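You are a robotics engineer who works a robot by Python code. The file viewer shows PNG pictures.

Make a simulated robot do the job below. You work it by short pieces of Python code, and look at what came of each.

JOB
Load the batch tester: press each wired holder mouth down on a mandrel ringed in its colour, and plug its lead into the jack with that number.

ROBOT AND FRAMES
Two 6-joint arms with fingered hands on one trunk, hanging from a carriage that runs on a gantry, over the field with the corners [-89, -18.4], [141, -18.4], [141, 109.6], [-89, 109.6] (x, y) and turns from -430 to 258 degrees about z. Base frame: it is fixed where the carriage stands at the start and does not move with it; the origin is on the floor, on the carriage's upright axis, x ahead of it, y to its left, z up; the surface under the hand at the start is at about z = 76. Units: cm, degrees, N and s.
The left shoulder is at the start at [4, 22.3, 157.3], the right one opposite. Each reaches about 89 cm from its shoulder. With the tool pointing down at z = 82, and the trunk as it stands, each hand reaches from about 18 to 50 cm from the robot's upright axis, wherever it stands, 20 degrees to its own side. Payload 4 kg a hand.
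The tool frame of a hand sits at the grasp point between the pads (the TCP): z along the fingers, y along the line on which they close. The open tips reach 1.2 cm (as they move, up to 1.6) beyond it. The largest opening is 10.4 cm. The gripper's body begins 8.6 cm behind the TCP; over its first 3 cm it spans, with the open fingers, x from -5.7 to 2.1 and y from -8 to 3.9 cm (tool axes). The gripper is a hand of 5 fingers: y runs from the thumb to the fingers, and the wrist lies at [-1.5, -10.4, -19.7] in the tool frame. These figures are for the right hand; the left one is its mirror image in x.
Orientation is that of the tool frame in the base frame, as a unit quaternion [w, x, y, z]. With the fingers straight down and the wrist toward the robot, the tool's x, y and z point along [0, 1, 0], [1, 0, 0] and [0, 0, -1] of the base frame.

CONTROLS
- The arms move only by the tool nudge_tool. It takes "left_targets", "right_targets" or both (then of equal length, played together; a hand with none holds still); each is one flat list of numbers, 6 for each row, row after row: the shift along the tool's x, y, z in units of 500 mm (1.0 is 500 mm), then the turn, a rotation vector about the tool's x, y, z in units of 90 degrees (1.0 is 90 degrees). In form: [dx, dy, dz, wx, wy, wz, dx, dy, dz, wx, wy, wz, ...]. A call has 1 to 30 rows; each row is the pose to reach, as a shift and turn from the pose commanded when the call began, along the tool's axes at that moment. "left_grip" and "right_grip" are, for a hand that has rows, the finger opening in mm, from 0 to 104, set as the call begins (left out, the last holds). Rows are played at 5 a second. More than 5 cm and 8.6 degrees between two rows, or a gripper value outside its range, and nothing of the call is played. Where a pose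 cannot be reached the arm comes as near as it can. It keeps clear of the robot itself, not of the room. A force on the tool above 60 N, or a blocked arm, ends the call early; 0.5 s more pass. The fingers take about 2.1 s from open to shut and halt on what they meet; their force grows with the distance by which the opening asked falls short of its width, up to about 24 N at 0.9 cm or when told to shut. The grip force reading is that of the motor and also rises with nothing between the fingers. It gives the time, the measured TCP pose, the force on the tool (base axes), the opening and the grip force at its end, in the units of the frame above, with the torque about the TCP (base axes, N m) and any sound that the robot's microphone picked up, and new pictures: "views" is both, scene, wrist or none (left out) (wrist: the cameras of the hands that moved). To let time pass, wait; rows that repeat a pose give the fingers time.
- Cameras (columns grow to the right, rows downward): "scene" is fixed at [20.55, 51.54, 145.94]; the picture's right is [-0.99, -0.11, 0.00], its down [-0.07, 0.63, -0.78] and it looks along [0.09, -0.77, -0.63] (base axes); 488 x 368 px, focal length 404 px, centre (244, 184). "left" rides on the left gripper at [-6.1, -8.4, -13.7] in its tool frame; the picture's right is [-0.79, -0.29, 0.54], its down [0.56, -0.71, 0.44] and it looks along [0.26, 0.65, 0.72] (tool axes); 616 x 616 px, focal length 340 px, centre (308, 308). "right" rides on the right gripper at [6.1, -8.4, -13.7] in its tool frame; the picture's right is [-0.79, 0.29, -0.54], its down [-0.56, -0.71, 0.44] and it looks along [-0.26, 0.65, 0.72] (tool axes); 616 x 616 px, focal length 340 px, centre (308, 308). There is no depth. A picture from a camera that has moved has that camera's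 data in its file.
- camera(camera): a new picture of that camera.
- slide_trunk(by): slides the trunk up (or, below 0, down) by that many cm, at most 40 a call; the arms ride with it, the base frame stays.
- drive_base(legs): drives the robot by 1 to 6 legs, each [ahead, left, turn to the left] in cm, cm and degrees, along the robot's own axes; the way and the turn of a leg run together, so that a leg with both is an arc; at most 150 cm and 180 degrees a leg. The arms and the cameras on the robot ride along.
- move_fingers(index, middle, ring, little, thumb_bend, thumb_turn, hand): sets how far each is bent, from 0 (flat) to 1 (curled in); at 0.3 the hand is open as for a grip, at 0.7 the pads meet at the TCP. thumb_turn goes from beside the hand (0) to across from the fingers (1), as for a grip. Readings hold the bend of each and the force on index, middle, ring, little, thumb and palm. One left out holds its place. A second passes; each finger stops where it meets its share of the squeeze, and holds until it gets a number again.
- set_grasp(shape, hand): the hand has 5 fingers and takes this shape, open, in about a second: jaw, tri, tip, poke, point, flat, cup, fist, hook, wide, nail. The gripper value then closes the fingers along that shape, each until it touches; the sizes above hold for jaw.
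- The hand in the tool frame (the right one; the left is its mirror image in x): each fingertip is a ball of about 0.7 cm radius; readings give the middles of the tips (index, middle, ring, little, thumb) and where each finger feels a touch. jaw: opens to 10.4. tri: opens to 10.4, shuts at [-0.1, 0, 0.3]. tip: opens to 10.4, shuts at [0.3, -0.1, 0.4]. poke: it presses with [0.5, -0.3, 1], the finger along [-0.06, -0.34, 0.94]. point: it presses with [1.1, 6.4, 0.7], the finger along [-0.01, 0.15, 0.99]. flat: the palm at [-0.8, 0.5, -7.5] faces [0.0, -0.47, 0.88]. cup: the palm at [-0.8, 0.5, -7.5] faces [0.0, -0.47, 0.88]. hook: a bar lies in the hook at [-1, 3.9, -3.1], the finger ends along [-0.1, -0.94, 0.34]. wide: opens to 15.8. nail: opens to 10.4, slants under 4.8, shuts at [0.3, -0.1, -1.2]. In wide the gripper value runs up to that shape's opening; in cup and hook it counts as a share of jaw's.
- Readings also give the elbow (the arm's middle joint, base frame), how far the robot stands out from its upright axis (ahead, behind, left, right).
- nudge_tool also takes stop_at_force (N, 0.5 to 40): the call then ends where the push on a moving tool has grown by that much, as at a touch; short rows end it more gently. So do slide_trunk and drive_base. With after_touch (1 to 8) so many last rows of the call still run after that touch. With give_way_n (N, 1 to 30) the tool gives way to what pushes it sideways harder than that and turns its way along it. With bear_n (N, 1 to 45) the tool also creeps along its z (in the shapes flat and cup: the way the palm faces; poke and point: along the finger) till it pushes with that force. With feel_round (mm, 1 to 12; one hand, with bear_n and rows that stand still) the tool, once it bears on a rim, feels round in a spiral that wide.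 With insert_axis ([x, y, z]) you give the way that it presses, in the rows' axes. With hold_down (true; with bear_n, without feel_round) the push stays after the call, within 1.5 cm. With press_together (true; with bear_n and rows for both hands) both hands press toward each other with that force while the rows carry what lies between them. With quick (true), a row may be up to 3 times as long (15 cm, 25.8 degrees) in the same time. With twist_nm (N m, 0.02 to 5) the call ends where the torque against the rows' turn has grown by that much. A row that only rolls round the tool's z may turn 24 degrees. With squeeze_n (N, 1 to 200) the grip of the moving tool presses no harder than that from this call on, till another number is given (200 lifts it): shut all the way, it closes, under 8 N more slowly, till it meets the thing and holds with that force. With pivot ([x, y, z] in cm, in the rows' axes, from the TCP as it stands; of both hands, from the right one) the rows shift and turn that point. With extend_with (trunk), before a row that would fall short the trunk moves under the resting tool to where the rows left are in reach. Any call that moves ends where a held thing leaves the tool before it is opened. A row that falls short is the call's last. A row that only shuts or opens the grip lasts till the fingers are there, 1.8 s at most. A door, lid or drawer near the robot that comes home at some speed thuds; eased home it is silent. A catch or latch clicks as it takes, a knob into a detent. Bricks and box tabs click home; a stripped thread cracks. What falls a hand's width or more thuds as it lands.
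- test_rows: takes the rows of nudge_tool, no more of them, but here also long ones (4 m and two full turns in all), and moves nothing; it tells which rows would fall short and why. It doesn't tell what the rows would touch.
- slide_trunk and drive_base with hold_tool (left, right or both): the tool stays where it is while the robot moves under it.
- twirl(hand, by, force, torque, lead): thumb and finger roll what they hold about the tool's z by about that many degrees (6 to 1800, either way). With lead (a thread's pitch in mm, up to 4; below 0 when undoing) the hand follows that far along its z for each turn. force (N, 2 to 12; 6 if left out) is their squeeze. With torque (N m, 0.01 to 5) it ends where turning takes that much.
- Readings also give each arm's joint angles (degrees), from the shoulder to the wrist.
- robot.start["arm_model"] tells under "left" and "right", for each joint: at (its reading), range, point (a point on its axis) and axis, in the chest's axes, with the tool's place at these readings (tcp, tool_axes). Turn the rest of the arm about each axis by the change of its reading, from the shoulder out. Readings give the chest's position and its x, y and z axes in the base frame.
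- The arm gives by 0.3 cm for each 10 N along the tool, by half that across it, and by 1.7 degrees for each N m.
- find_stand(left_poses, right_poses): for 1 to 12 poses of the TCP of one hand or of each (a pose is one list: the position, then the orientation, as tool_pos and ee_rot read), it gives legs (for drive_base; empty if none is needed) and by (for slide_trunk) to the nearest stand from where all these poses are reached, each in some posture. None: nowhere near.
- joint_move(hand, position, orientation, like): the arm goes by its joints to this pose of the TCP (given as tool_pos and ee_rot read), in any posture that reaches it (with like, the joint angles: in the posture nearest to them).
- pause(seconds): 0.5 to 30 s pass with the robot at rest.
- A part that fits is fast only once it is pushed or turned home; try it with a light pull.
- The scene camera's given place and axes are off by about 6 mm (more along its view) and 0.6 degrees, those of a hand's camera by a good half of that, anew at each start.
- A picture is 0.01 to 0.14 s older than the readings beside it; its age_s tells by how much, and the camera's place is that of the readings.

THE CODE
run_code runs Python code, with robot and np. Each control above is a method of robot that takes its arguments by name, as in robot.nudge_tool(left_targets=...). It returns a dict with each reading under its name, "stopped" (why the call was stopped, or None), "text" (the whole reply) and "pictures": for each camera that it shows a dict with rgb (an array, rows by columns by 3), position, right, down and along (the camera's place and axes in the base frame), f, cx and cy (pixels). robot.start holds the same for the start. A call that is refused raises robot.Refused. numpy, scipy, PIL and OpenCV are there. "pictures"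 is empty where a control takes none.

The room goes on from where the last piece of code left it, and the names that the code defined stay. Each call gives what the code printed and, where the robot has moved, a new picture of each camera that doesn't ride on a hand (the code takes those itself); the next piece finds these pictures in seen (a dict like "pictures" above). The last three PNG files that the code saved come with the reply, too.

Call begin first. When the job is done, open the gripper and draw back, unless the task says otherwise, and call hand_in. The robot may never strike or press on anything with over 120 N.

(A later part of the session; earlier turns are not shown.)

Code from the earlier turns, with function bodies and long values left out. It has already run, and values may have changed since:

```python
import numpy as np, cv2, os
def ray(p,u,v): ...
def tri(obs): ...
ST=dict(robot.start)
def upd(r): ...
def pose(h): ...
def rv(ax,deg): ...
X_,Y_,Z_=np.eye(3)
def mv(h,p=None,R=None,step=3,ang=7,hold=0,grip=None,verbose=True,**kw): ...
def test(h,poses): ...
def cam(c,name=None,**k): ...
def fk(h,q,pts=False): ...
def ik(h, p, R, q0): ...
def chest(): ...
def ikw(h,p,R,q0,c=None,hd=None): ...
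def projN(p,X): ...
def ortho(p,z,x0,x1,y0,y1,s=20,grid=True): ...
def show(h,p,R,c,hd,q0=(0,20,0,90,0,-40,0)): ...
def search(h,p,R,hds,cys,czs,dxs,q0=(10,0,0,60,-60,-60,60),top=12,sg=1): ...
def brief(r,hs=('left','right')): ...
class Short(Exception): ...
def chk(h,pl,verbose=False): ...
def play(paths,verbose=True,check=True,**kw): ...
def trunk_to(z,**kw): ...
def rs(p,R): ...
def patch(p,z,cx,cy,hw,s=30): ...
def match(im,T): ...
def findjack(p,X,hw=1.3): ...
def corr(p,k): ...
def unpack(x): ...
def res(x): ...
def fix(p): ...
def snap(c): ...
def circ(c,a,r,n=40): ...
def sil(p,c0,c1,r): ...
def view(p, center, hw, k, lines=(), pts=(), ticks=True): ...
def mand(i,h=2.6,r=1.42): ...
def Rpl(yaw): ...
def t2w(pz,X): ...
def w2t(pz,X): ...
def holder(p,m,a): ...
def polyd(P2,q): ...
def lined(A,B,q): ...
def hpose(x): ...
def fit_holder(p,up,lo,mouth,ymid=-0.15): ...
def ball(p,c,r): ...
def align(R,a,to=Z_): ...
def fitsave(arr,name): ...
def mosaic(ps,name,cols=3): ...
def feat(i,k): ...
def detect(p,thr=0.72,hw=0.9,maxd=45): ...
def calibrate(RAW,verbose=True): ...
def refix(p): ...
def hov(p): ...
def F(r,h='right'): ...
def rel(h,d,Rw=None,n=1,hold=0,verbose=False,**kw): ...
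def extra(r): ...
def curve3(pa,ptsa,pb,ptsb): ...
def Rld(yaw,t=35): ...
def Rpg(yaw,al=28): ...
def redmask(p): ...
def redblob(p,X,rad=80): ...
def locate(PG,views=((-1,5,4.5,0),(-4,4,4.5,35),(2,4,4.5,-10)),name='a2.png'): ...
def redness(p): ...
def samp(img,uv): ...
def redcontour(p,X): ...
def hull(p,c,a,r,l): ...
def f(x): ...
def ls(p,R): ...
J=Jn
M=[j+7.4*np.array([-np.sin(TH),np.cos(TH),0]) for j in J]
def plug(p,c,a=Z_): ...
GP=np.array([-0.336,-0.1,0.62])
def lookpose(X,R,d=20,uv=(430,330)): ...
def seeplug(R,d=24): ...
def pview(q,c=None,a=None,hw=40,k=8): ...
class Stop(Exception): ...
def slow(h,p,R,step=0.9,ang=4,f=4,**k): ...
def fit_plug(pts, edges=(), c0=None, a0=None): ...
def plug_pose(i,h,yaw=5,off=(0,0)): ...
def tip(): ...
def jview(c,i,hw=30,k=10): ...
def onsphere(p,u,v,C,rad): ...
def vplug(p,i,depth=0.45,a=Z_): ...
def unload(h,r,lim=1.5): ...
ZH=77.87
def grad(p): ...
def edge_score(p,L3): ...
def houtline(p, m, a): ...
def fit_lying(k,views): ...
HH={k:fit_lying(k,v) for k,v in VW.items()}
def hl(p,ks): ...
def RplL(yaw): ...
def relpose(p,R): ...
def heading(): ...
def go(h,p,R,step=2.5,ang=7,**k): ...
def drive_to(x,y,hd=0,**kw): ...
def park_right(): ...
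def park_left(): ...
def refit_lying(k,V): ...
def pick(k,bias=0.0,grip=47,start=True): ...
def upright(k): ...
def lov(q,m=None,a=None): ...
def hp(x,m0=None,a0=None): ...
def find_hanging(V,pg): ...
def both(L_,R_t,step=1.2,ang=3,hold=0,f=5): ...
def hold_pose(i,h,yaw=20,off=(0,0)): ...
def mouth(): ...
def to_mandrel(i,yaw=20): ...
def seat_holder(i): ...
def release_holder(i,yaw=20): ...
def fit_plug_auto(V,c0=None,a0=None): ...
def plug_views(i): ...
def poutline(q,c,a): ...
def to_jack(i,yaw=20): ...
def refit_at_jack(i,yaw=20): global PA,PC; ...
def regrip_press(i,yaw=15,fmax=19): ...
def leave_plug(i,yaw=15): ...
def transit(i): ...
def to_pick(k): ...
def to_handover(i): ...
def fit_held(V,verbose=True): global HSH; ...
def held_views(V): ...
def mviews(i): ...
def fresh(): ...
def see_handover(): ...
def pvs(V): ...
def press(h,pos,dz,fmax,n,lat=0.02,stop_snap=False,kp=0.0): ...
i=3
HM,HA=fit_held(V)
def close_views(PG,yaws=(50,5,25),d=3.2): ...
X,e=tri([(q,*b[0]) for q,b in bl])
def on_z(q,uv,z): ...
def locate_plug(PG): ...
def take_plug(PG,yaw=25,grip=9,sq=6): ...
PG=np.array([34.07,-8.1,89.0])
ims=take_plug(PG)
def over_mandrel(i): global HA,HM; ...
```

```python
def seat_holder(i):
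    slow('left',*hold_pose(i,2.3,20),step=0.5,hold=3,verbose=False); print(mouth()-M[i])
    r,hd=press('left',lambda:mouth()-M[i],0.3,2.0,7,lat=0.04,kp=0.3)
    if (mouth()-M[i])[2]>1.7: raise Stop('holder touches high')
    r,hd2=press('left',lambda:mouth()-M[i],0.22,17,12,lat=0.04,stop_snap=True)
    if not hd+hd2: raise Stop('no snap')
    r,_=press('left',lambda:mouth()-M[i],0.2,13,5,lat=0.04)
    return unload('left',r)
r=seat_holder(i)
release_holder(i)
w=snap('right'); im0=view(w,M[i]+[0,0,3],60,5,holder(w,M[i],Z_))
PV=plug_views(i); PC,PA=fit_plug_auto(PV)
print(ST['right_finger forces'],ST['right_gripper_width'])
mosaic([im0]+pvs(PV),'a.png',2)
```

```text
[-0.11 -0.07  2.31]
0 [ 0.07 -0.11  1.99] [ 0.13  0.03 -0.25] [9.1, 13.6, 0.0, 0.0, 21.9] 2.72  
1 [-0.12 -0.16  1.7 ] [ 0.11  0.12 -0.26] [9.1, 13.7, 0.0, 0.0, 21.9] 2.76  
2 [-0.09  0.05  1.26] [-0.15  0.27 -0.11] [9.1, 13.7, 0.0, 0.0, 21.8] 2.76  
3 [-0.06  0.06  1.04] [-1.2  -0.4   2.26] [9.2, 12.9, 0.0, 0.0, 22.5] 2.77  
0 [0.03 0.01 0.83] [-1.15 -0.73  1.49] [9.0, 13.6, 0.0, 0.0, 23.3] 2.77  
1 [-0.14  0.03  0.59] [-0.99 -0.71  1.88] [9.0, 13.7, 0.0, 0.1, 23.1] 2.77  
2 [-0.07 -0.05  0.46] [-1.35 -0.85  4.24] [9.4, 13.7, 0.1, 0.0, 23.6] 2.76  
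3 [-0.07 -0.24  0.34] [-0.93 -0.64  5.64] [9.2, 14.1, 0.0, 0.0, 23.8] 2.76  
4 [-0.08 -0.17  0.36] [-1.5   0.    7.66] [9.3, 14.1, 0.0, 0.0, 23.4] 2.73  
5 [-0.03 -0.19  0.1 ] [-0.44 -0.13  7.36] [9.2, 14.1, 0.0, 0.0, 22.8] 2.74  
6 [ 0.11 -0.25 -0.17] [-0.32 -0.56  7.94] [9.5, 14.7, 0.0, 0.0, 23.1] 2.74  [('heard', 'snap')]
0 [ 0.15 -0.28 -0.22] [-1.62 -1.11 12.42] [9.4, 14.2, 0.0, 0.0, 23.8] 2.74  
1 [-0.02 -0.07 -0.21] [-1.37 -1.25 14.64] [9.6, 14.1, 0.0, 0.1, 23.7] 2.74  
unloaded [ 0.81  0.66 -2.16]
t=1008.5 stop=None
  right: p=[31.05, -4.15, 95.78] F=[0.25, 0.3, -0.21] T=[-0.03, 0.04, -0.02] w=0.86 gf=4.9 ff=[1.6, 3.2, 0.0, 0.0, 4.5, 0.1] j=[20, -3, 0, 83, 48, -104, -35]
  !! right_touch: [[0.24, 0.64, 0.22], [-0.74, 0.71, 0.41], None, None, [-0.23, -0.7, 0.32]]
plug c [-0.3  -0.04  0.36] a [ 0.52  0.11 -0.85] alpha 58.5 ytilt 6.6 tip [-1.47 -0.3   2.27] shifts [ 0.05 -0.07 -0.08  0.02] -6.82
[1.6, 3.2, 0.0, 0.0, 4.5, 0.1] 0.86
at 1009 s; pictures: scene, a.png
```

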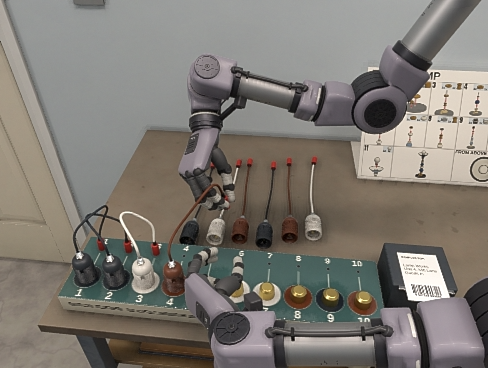

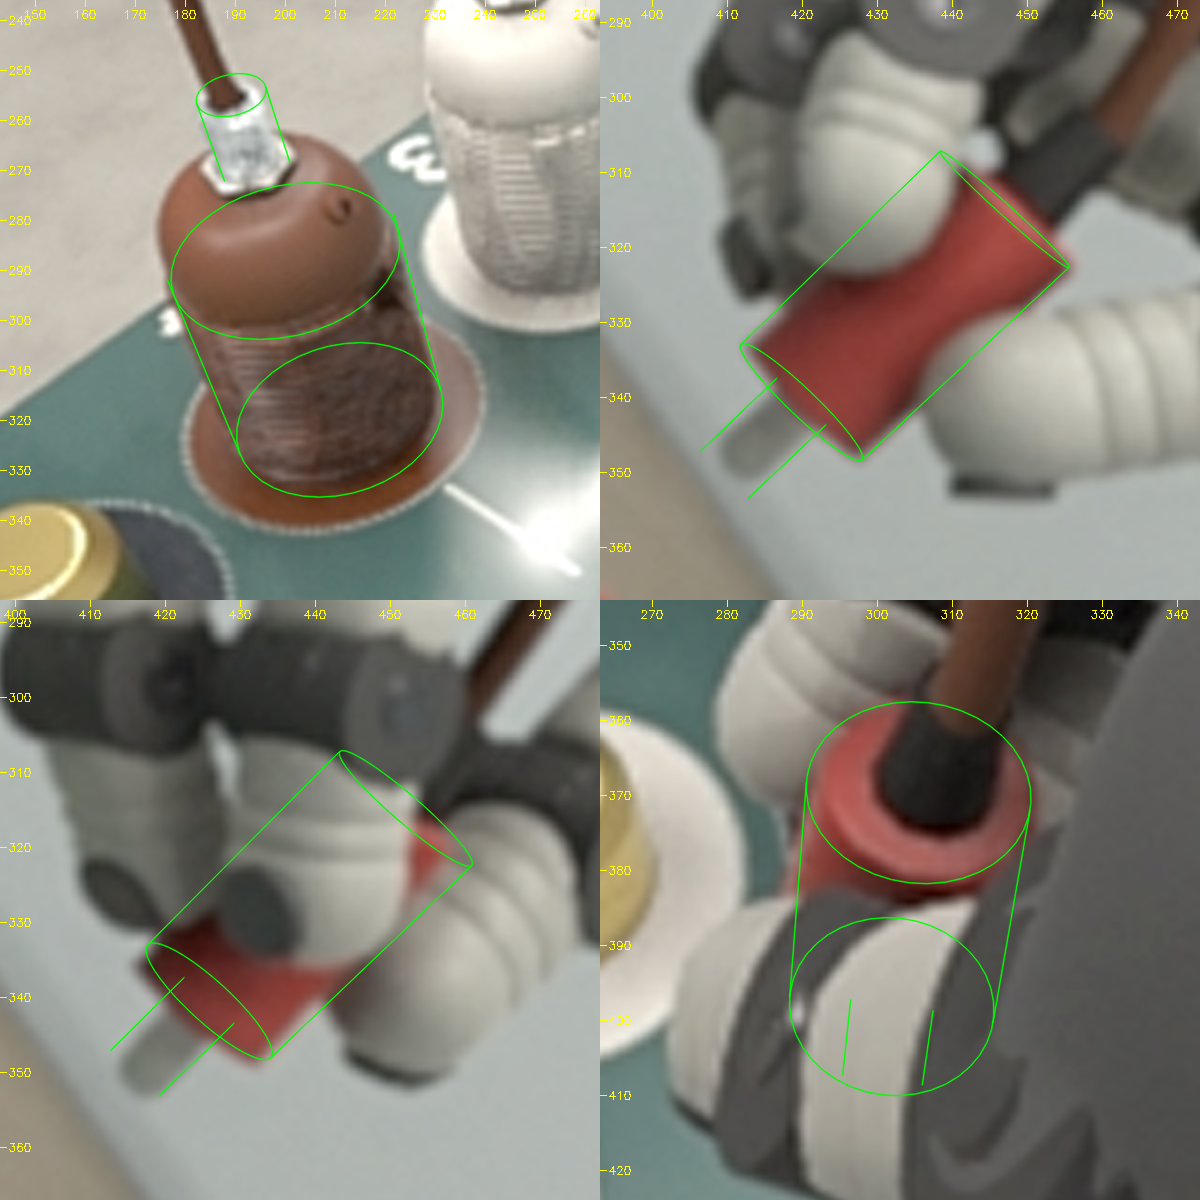

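```python
def jv3(i): return [jview('left',i),jview('scene',i,15,20),jview('right',i,50,6)]
def align_jack(i,n=2):
    for k in range(n):
        fresh(); refit_at_jack(i); e=tip()-J[i]; a=pose('right')[1]@PA; print('tip',e,'axis',a)
        if np.hypot(e[0],e[1])<0.15 and np.hypot(a[0],a[1])<0.09: return True
        if k<n-1: slow('right',*plug_pose(i,0.7,20),step=0.3,ang=3,hold=3,verbose=False)
    return False
to_jack(i); ok=align_jack(i,3); print(ok)
mosaic(jv3(i),'a.png',3)
```

```text
t=1027.4 stop=None
  right: p=[40.05, -2.04, 84.5] F=[-0.16, -0.41, -0.36] T=[0.03, 0.02, 0.01] w=0.8 gf=5.2 ff=[1.4, 3.8, 0.0, 0.0, 4.1, 0.0] j=[9, 2, 0, 80, 48, -60, -24]
  !! right_touch: [[0.24, 0.4, 0.33], [-0.8, 0.73, 0.35], None, None, [-0.25, -0.7, 0.31]]
[0.07 0.09 0.83] [[0.62, 0.66, 0.33], [-1.0, 1.2, 0.39], [-2.72, -0.5, -6.48], [-4.35, -0.7, -6.9], [-0.05, -1.23, 0.36]]
plug c [-0.31  0.16  0.33] a [ 0.42  0.01 -0.91] alpha 65.4 ytilt 0.6 tip [-1.24  0.14  2.38] shifts [-0.01  0.02  0.04 -0.02] -3.61
tip [0.38 0.48 0.89] axis [-0.06 -0.15  0.99]
plug c [-0.15  0.17  0.38] a [ 0.33  0.08 -0.94] alpha 70.7 ytilt 4.4 tip [-0.89 -0.    2.5 ] shifts [ 0.01  0.03  0.02 -0.01] -3.68
tip [-0.38  0.19  0.67] axis [ 0.1  -0.07  0.99]
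plug c [-0.48  0.08  0.47] a [ 0.19  0.07 -0.98] alpha 78.8 ytilt 4.1 tip [-0.92 -0.08  2.67] shifts [0.05 0.   0.01 0.02] -4.44
tip [ 0.08 -0.01  0.53] axis [ 0.04 -0.13  0.99]
False
at 1035 s; pictures: scene, a.png
```

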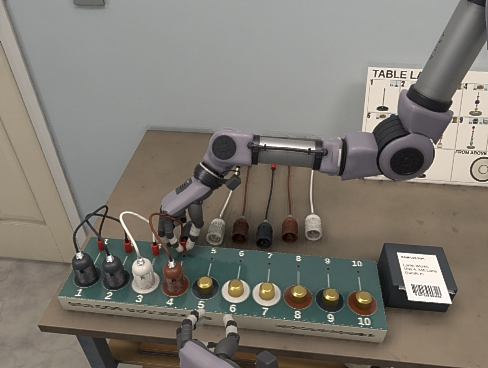

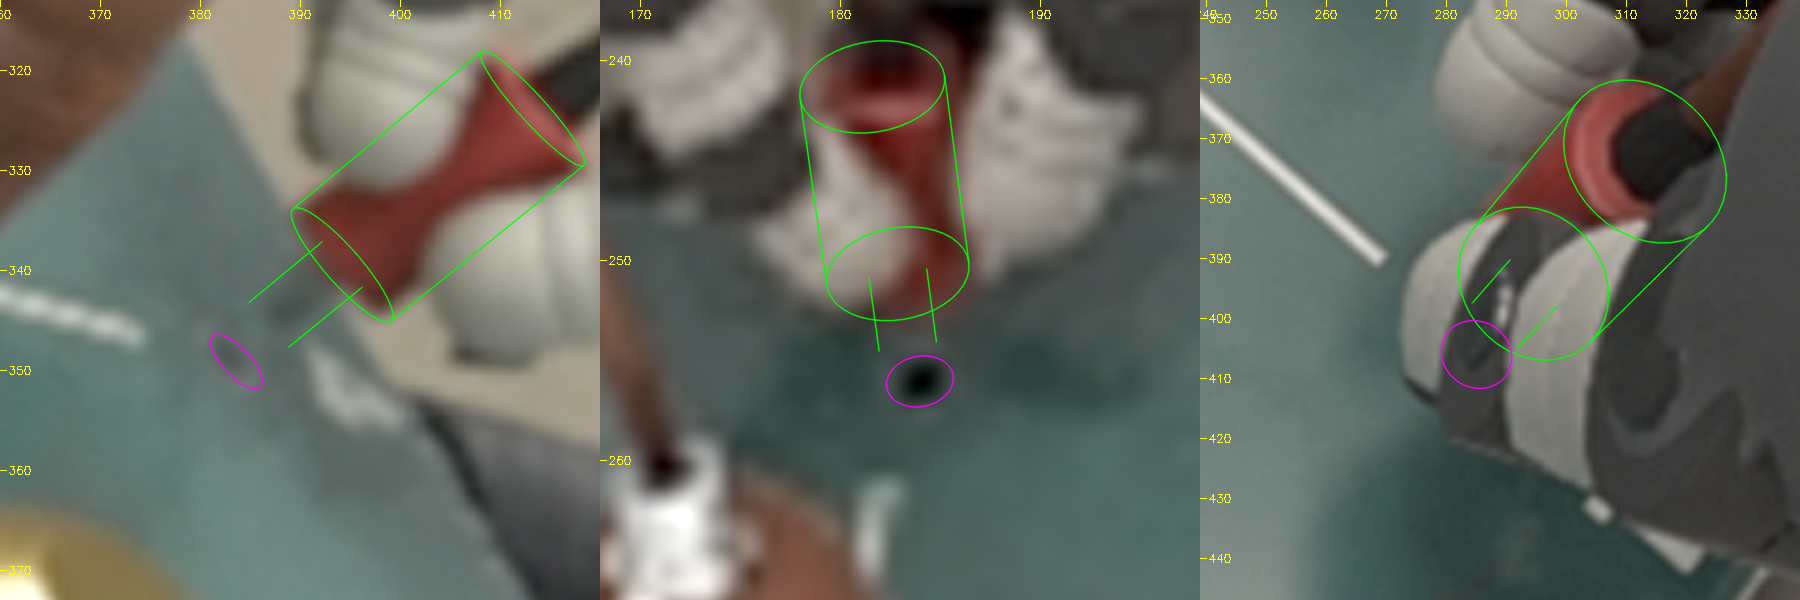

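```python
slow('right',*plug_pose(i,0.45,20),step=0.3,ang=3,hold=3,verbose=False); fresh(); refit_at_jack(i); print(tip()-J[i],pose('right')[1]@PA)
r,hd=press('right',lambda:tip()-J[i],0.17,1.5,8,lat=0,kp=0.6)
mosaic(jv3(i),'a.png',3)
```

```text
plug c [-0.43  0.02  0.6 ] a [ 0.24  0.02 -0.97] alpha 76.0 ytilt 1.0 tip [-0.98 -0.02  2.78] shifts [ 0.02 -0.08 -0.08 -0.02] -4.3
[ 0.02 -0.12  0.3 ] [-0.06  0.03  1.  ]
0 [-0.03  0.16  0.12] [-0.03 -0.4   0.01] [1.2, 3.8, 0.0, 0.0, 4.2] 0.8  
1 [-0.    0.01  0.11] [ 0.13 -0.53 -0.34] [1.2, 3.8, 0.0, 0.0, 4.3] 0.8  
2 [-0.03  0.01 -0.14] [-0.25 -0.34 -0.1 ] [1.2, 3.8, 0.0, 0.0, 4.3] 0.8  
3 [ 0.03 -0.06 -0.29] [ 0.69 -0.39  0.58] [1.2, 4.1, 0.0, 0.0, 4.2] 0.81  
4 [-0.04 -0.01 -0.32] [ 0.26 -0.67  2.07] [1.3, 4.1, 0.1, 0.1, 4.6] 0.82
at 1044 s; pictures: scene, a.png
```

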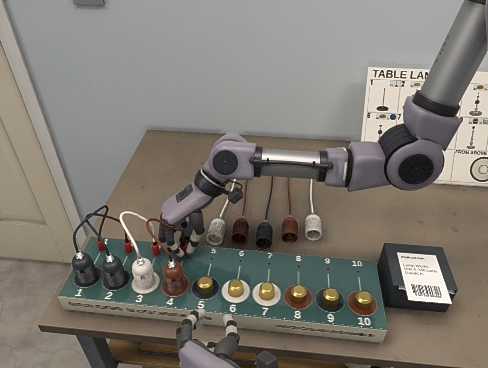

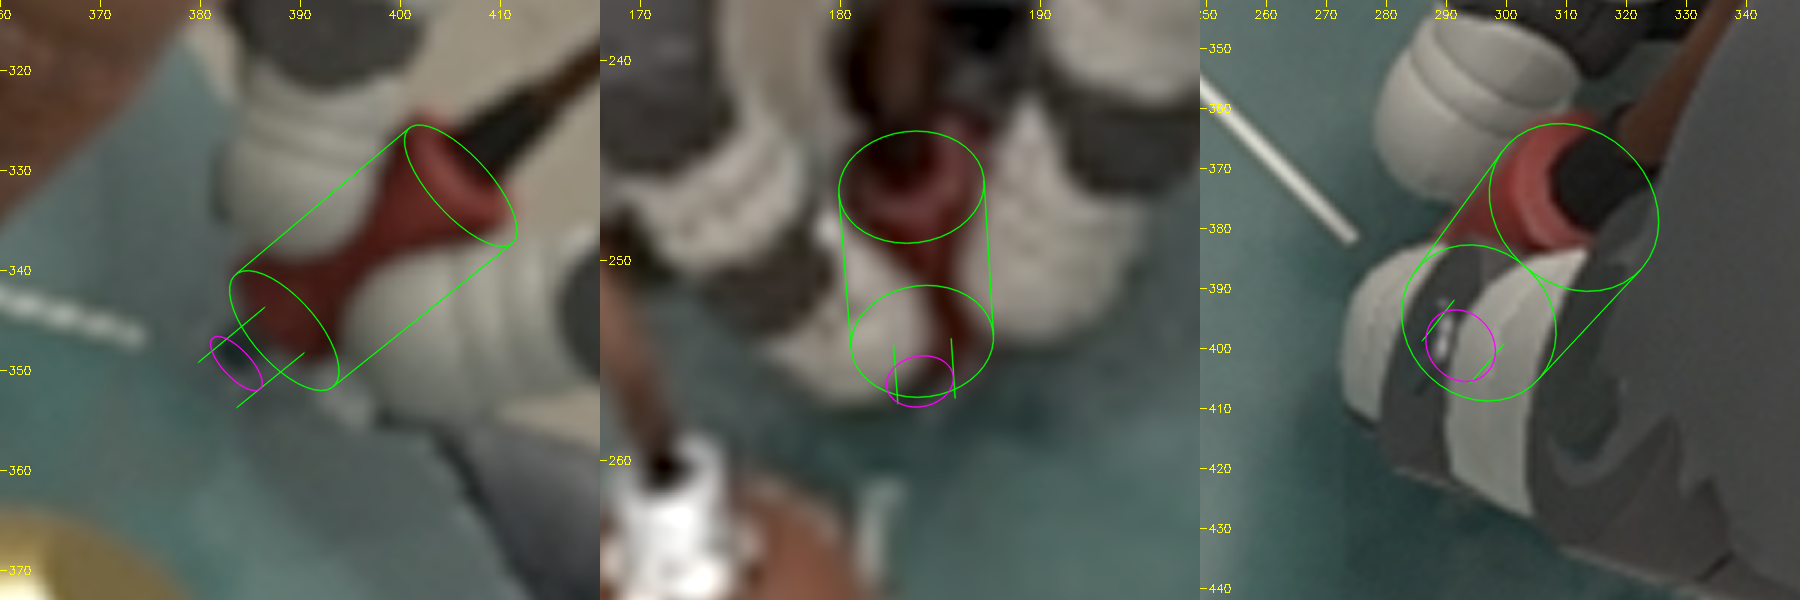

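```python
def push_home(i,fmax=15):
    r=rel('right',(0,0,0),hold=3,right_grip=0,squeeze_n=14); print(tip()-J[i],F(r),ST['right_finger forces'])
    r,hd=press('right',lambda:tip()-J[i],0.18,fmax,10,lat=0.04,stop_snap=True)
    if hd: r,_=press('right',lambda:tip()-J[i],0.15,11.5,3,lat=0.04)
    ims=jv3(i); r=unload('right',r); return hd,ims
hd,ims=push_home(i); print(hd); mosaic(ims,'a.png',3)
```

```text
[-0.05 -0.03 -0.35] [ 0.44 -0.9   1.24] [4.2, 9.3, 0.1, 0.0, 11.2, 0.0]
0 [ 0.02 -0.   -0.62] [-0.69 -1.    2.98] [4.3, 9.1, 0.0, 0.0, 11.7] 0.8  
1 [ 0.06  0.02 -0.72] [ 0.21 -0.14  4.1 ] [4.6, 9.3, 0.0, 0.0, 11.8] 0.8  
2 [ 0.23 -0.09 -0.86] [-0.29 -0.08  6.71] [4.9, 9.3, 0.1, 0.0, 12.3] 0.81  
3 [ 0.17  0.08 -0.82] [-0.79 -0.21  8.27] [5.4, 9.1, 0.1, 0.1, 13.2] 0.81  
4 [ 0.13  0.06 -1.06] [-0.61 -0.08  9.71] [5.7, 9.2, 0.0, 0.1, 13.8] 0.82  
5 [ 0.09  0.02 -1.14] [-0.36  0.05  7.91] [5.6, 9.7, 0.0, 0.1, 12.9] 0.82  [('heard', 'snap')]
0 [ 0.14  0.07 -1.25] [-0.57  0.41  8.13] [5.8, 9.8, 0.1, 0.1, 12.8] 0.82  
1 [ 0.14  0.11 -1.3 ] [-1.34  0.91 11.48] [6.4, 9.9, 0.1, 0.0, 13.7] 0.82  
unloaded [1.14 0.18 0.42]
['snap']
at 1055 s; pictures: scene, a.png
```

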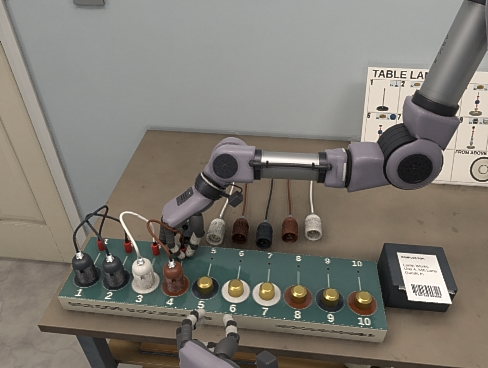

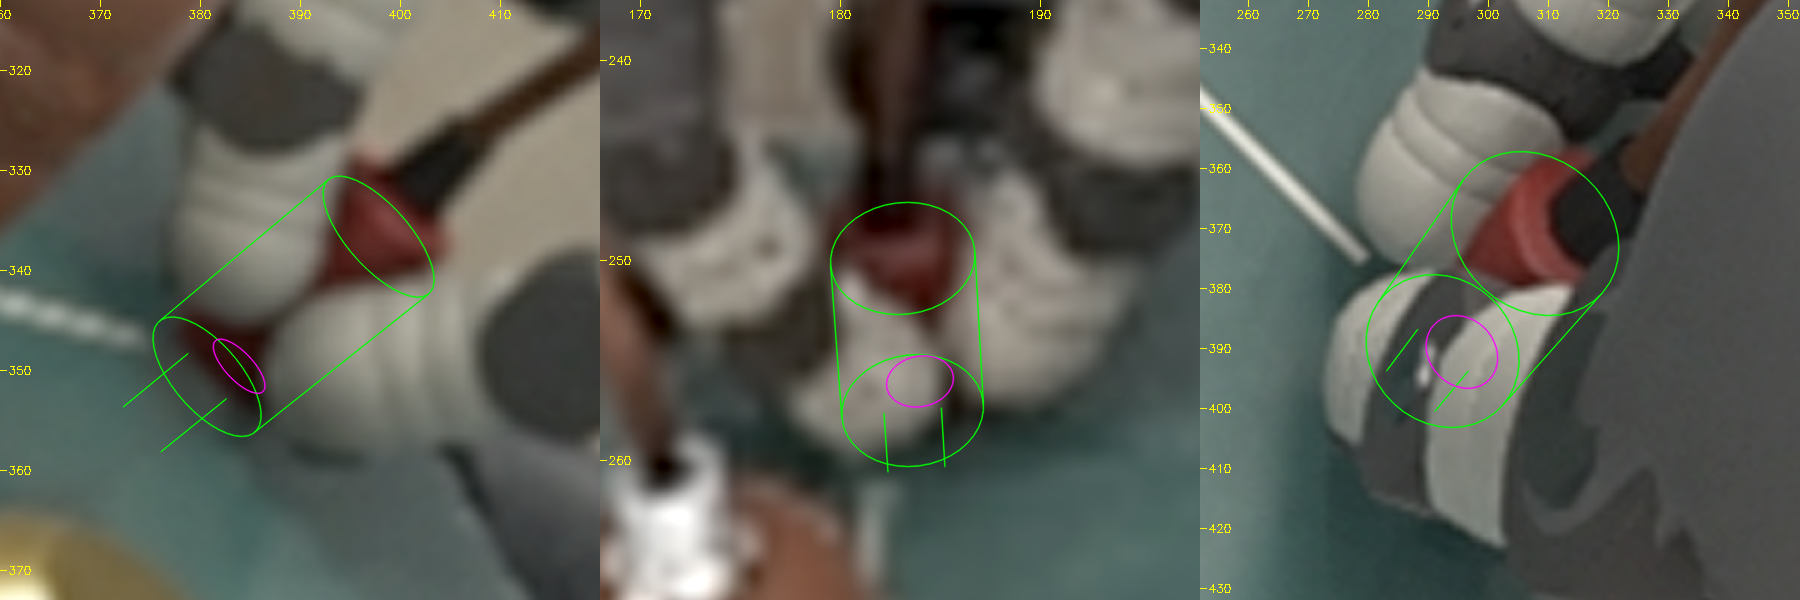

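```python
ims=leave_plug(i); mosaic(ims,'b.png',2)
transit(3); i=4; k=4
V=to_pick(k); refit_lying(k,V); refit_lying(5,V)
mosaic([view(q,(HH[k][0]-2,HH[k][1]-3,ZH),120,3,hl(q,[4,5])) for q in V],'a.png',2)
```

```text
holder 4 [41.18 -9.28 -2.86] -> [41.12 -9.27 -3.07]
holder 5 [ 35.05 -10.47  -2.74] -> [ 34.99 -10.51  -2.63]
at 1083 s; pictures: scene, b.png, a.png
```

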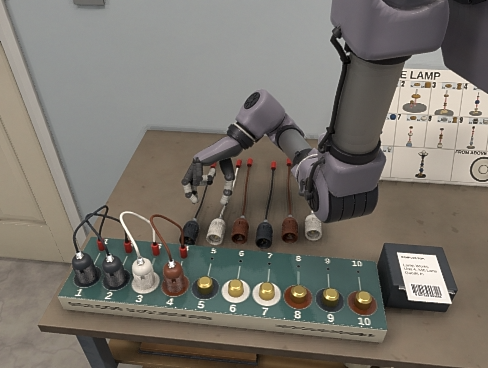

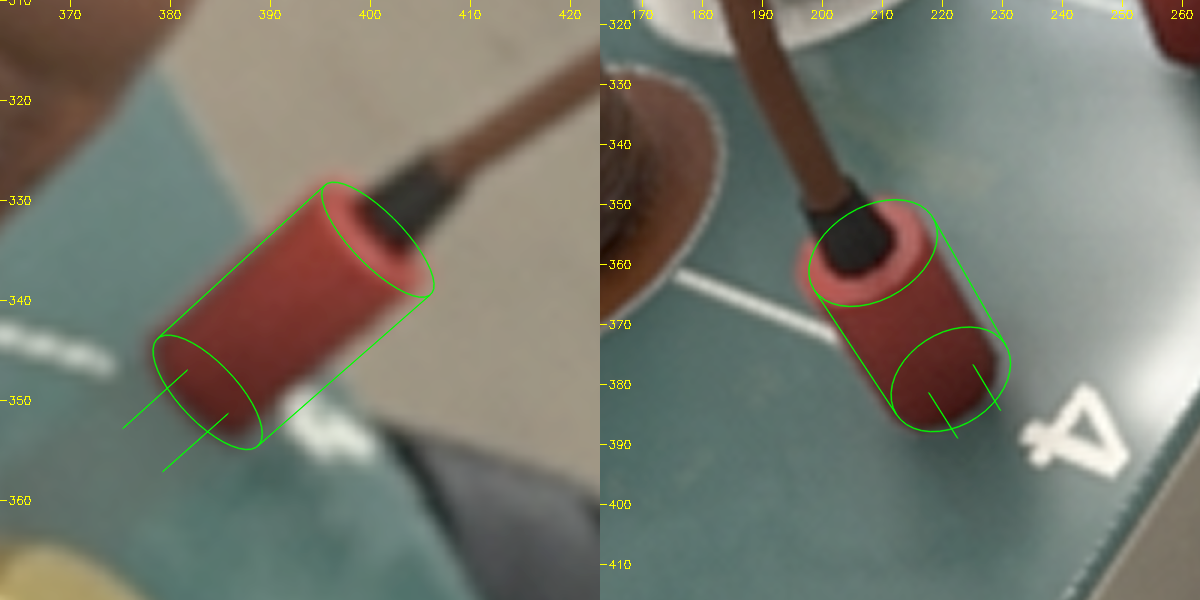

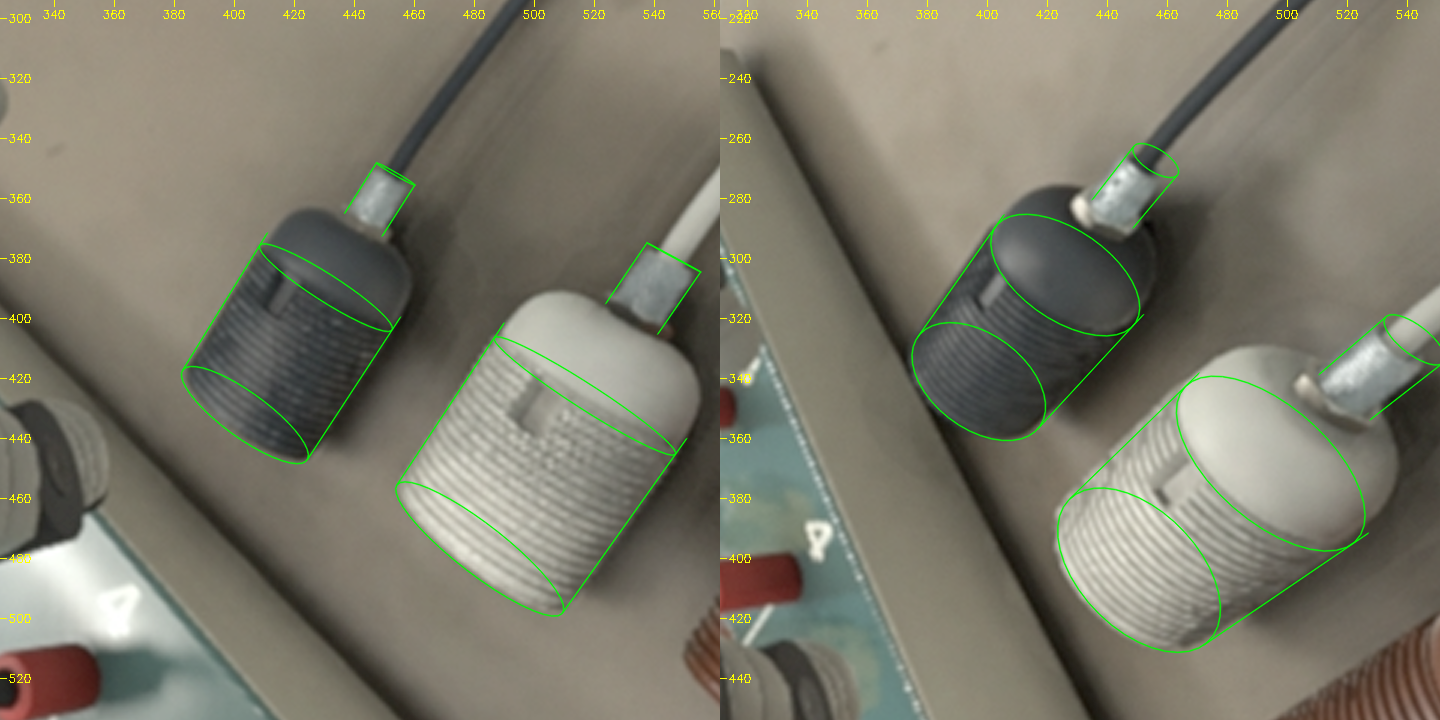

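```python
tgt,R=pick(k,bias=0.2,grip=47)
assert ST['left_finger forces'][4]>12 and 2.6<ST['left_gripper_width']<3.4
upright(k)
m=to_handover(i); print(m)
V,pg=see_handover(); HM,HA=fit_held(V); PG=find_hanging(V,pg)
PG,W=locate_plug(PG)
ims=held_views(V)+[view(q,PG,48,6,plug(q,PG)) for q in W]
mosaic(ims,'a.png',3)
```

```text
down [0.25 0.02 0.07] [ 0.08 -0.11 -0.04] False None
t=1089.3 stop=None
  left: p=[41.5, -12.77, 77.99] F=[-0.32, 0.1, 0.54] T=[0.0, 0.01, -0.01] w=2.97 gf=24.4 ff=[11.1, 12.1, 0.0, 0.0, 23.2, 0.1] j=[9, 3, 0, 52, -47, -83, 68]
  !! left_touch: [[-0.68, 1.92, 0.31], [0.84, 1.9, 0.48], None, None, [0.07, -1.81, 0.32]]
[[-0.79, 2.3, 0.47], [0.97, 2.25, 0.38], [2.73, -0.56, -6.5], [4.17, -0.87, -6.96], [0.14, -2.31, 0.32]]
t=1096.1 stop=None
  left: p=[41.06, -18.26, 100.96] F=[-0.23, 0.1, -0.49] T=[0.03, 0.02, 0.03] w=2.89 gf=24.0 ff=[10.6, 11.3, 0.0, 0.1, 20.7, 0.0] j=[-35, 30, 0, 118, -31, -40, 134]
  !! left_touch: [[-0.69, 1.87, 0.34], [0.89, 1.88, 0.48], None, None, [-0.1, -1.75, 0.4]]
[28.18 -0.57 99.64]
held: y,n,axial,tilt y,tilt n,shift [ 0.07 -0.19 -0.12  1.32  3.28  0.03  0.06  0.06] -18.26
held: y,n,axial,tilt y,tilt n,shift [ 0.08 -0.19 -0.11  1.39  3.32  0.03  0.07  0.06] -18.26
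held: y,n,axial,tilt y,tilt n,shift [ 0.07 -0.19 -0.13  1.31  3.17  0.03  0.01  0.11] -18.2
held: y,n,axial,tilt y,tilt n,shift [ 0.   -0.1  -0.08  1.49  2.59  0.1  -0.06  0.03] -18.19
plug [29.3  -8.6  89.71] [array([-0.2, -0.2]), array([0.1, 0.3])] [np.int32(367), np.int32(415)]
plug [29.21 -8.1  89.12] [array([-0.5, -1.1]), array([0. , 0.8]), array([1.1, 0.1])] [-0.09  0.5  -0.6 ] [908, 891, 901]
at 1128 s; pictures: scene, a.png
```

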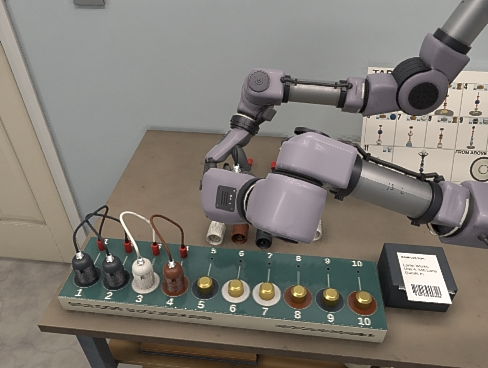

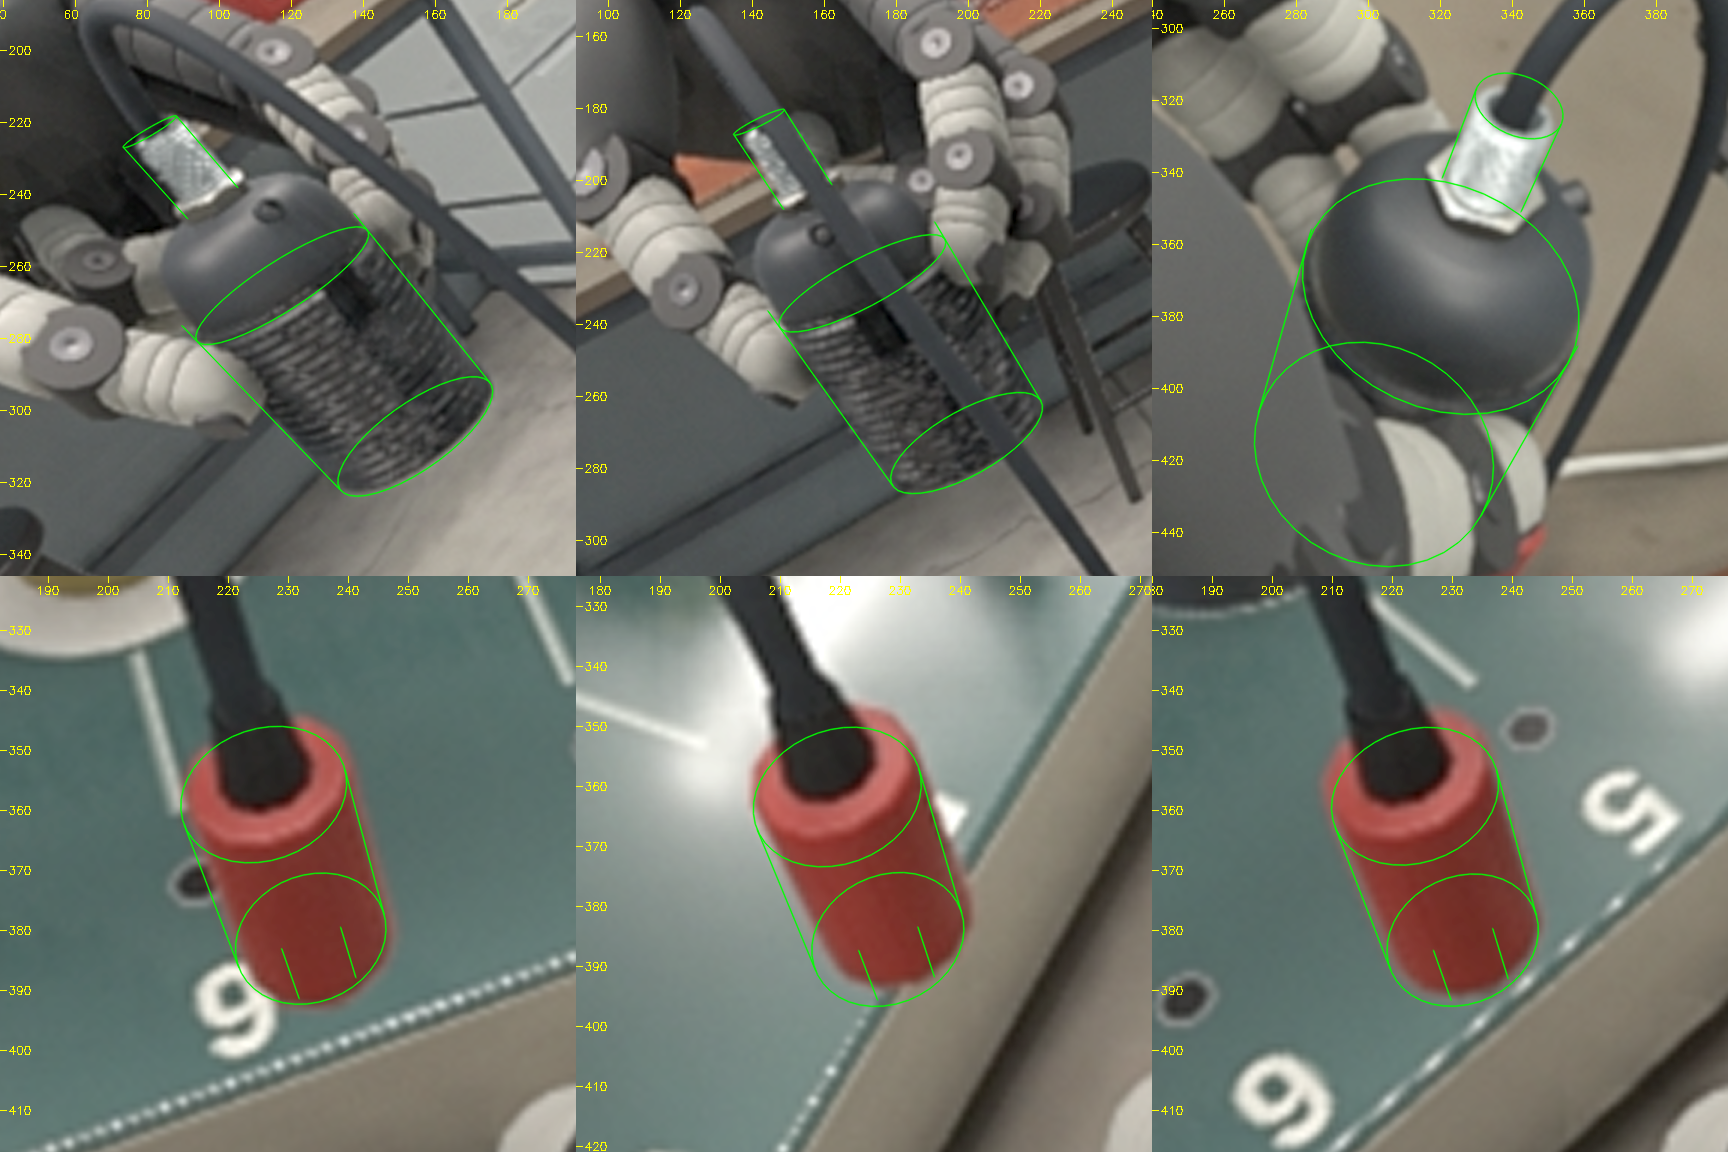

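```python
ims=take_plug(PG); mosaic(ims,'b.png',3)
mosaic(over_mandrel(i),'a.png',3)
```

```text
pre-grip correction [ 0.02 -0.01  0.  ] 941
at grip: blob [298.69 385.12] 688
t=1133.2 stop=None
  right: p=[29.37, -8.08, 89.9] F=[0.0, -0.12, -0.23] T=[0.01, 0.01, 0.0] w=1.13 gf=5.3 ff=[2.2, 2.2, 0.1, 0.1, 4.4, 0.1] j=[15, -8, 0, 78, 36, -70, -18]
  !! right_touch: [[0.38, 0.57, 0.22], [-0.79, 0.67, 0.43], None, None, [-0.14, -0.73, 0.3]]
t=1134.2 stop=None
  right: p=[29.37, -8.08, 89.91] F=[0.16, 0.25, 0.1] T=[-0.02, -0.01, 0.0] w=1.18 gf=5.2 ff=[2.0, 2.1, 0.0, 0.0, 4.2, 0.1] j=[15, -8, 0, 78, 36, -70, -18]
  !! right_touch: [[0.4, 0.6, 0.23], [-0.82, 0.68, 0.45], None, None, [0.0, -0.72, 0.18]]
t=1146.8 stop=None
  left: p=[33.99, 5.49, 87.16] F=[0.05, -0.09, 0.05] T=[0.01, 0.0, -0.01] w=2.88 gf=23.9 ff=[11.3, 11.1, 0.0, 0.0, 21.5, 0.0] j=[4, -11, 0, 88, 23, -40, 21]
  !! left_touch: [[-0.67, 1.82, 0.27], [0.94, 1.91, 0.56], None, None, [-0.03, -1.81, 0.41]]
[-0.   -0.04  2.57]
held: y,n,axial,tilt y,tilt n,shift [-0.01 -0.17 -0.08  2.72  4.5   0.18  0.12  0.01] -12.97
held: y,n,axial,tilt y,tilt n,shift [-0.01 -0.18 -0.09  2.74  4.51  0.18  0.12  0.01] -12.97
held: y,n,axial,tilt y,tilt n,shift [-0.   -0.18 -0.09  2.71  4.44  0.16  0.11  0.02] -12.96
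held: y,n,axial,tilt y,tilt n,shift [-0.03 -0.13 -0.02  1.31  4.4   0.25  0.   -0.06] -12.65
mouth [-0.16 -0.17  2.6 ] axis [0.02 0.03 1.  ] plug grip [1.7, 2.2, 0.1, 0.0, 3.6, 0.1]
at 1147 s; pictures: scene, b.png, a.png
```

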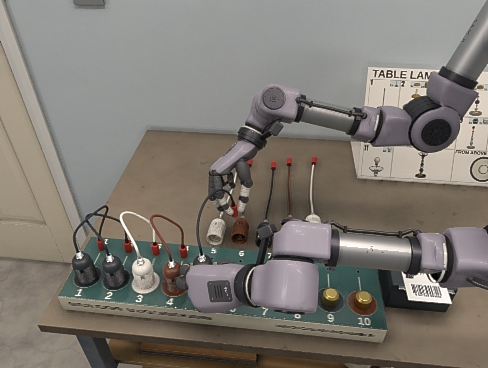

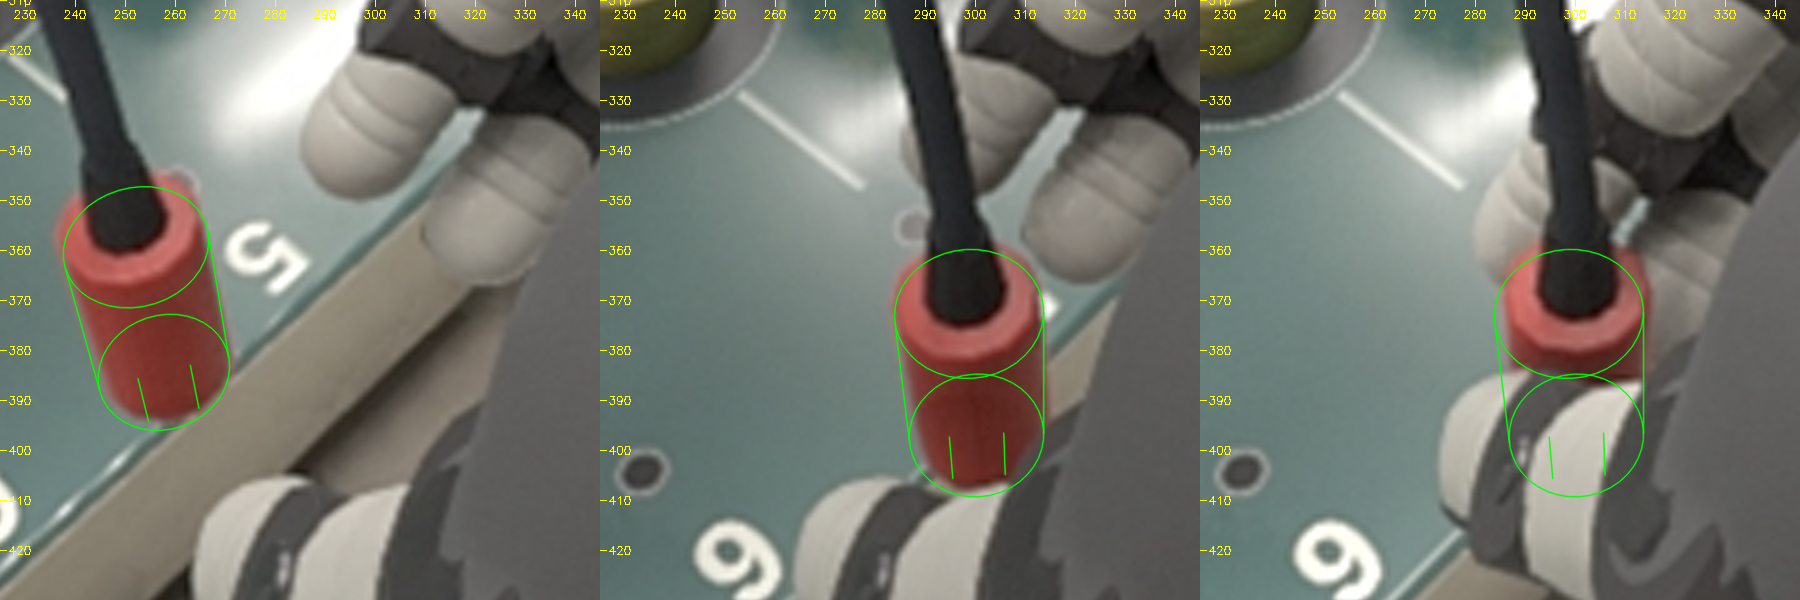

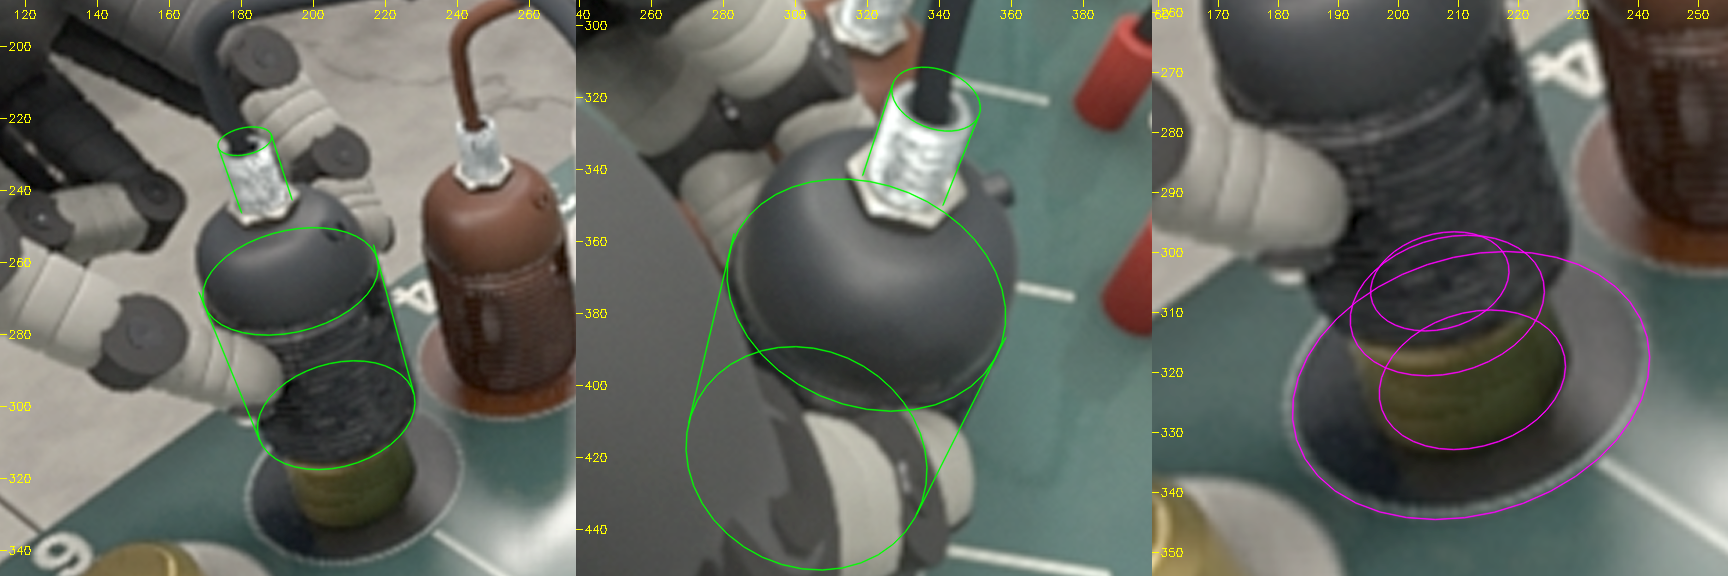

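```python
r=seat_holder(i)
release_holder(i)
w=snap('right'); im0=view(w,M[i]+[0,0,3],60,5,holder(w,M[i],Z_))
PV=plug_views(i); PC,PA=fit_plug_auto(PV)
print(ST['right_finger forces'],ST['right_gripper_width'])
mosaic([im0]+pvs(PV),'a.png',2)
```

```text
[ 0.02 -0.04  2.33]
0 [-0.08 -0.16  2.02] [ 0.05  0.17 -0.24] [10.2, 11.9, 0.1, 0.0, 20.9] 2.77  
1 [-0.04  0.01  1.65] [-2.54 -0.07  0.2 ] [10.9, 9.8, 0.1, 0.0, 21.9] 2.84  
0 [-0.1   0.03  1.41] [-1.41  0.26  0.07] [11.1, 10.5, 0.0, 0.1, 21.3] 2.84  
1 [-0.08  0.02  1.2 ] [-0.4   0.77 -0.19] [10.8, 10.3, 0.0, 0.0, 20.9] 2.76  
2 [-0.18 -0.01  1.  ] [-1.64  0.    1.03] [10.6, 10.3, 0.1, 0.0, 21.7] 2.76  
3 [-0.15  0.    0.84] [-1.57  0.25  1.81] [11.2, 10.3, 0.0, 0.1, 21.9] 2.79  
4 [-0.19  0.17  0.6 ] [-1.25 -0.21  2.78] [11.3, 10.1, 0.1, 0.0, 21.8] 2.79  
5 [-0.15  0.11  0.42] [-1.96 -0.49  4.5 ] [11.4, 10.3, 0.0, 0.0, 22.2] 2.78  
6 [-0.21  0.16  0.34] [-1.67 -0.52  6.88] [11.3, 10.7, 0.0, 0.0, 22.1] 2.79  
7 [-0.18 -0.05  0.29] [-2.41 -0.92  8.84] [11.2, 10.4, 0.1, 0.1, 22.9] 2.79  
8 [-0.2   0.   -0.14] [ 0.04 -0.71  6.76] [11.5, 11.5, 0.0, 0.0, 21.3] 2.79  [('heard', 'snap')]
0 [-0.19  0.11 -0.11] [-0.47 -1.3  10.02] [11.6, 11.2, 0.0, 0.0, 22.3] 2.79  
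1 [-0.18  0.09 -0.15] [-0.65 -0.89 12.31] [11.7, 11.7, 0.0, 0.0, 22.8] 2.85  
2 [-0.15  0.   -0.29] [-2.41 -1.05 16.19] [11.6, 11.3, 0.0, 0.1, 24.2] 2.89  
unloaded [ 1.39  0.35 -0.34]
t=1192.1 stop=None
  right: p=[25.06, -4.11, 95.67] F=[-0.21, -0.12, -0.41] T=[0.03, 0.02, -0.06] w=1.06 gf=4.8 ff=[1.5, 2.1, 0.1, 0.0, 3.2, 0.0] j=[20, -3, 0, 83, 48, -104, -35]
  !! right_touch: [[0.35, 0.56, 0.16], [-0.71, 0.76, 0.39], None, None, [-0.09, -0.6, 0.25]]
plug c [-0.4   0.06  0.4 ] a [ 0.52  0.16 -0.84] alpha 58.5 ytilt 9.3 tip [-1.56 -0.3   2.29] shifts [ 0.01 -0.07  0.01 -0.  ] -6.71
[1.5, 2.1, 0.1, 0.0, 3.2, 0.0] 1.06
at 1192 s; pictures: scene, a.png
```

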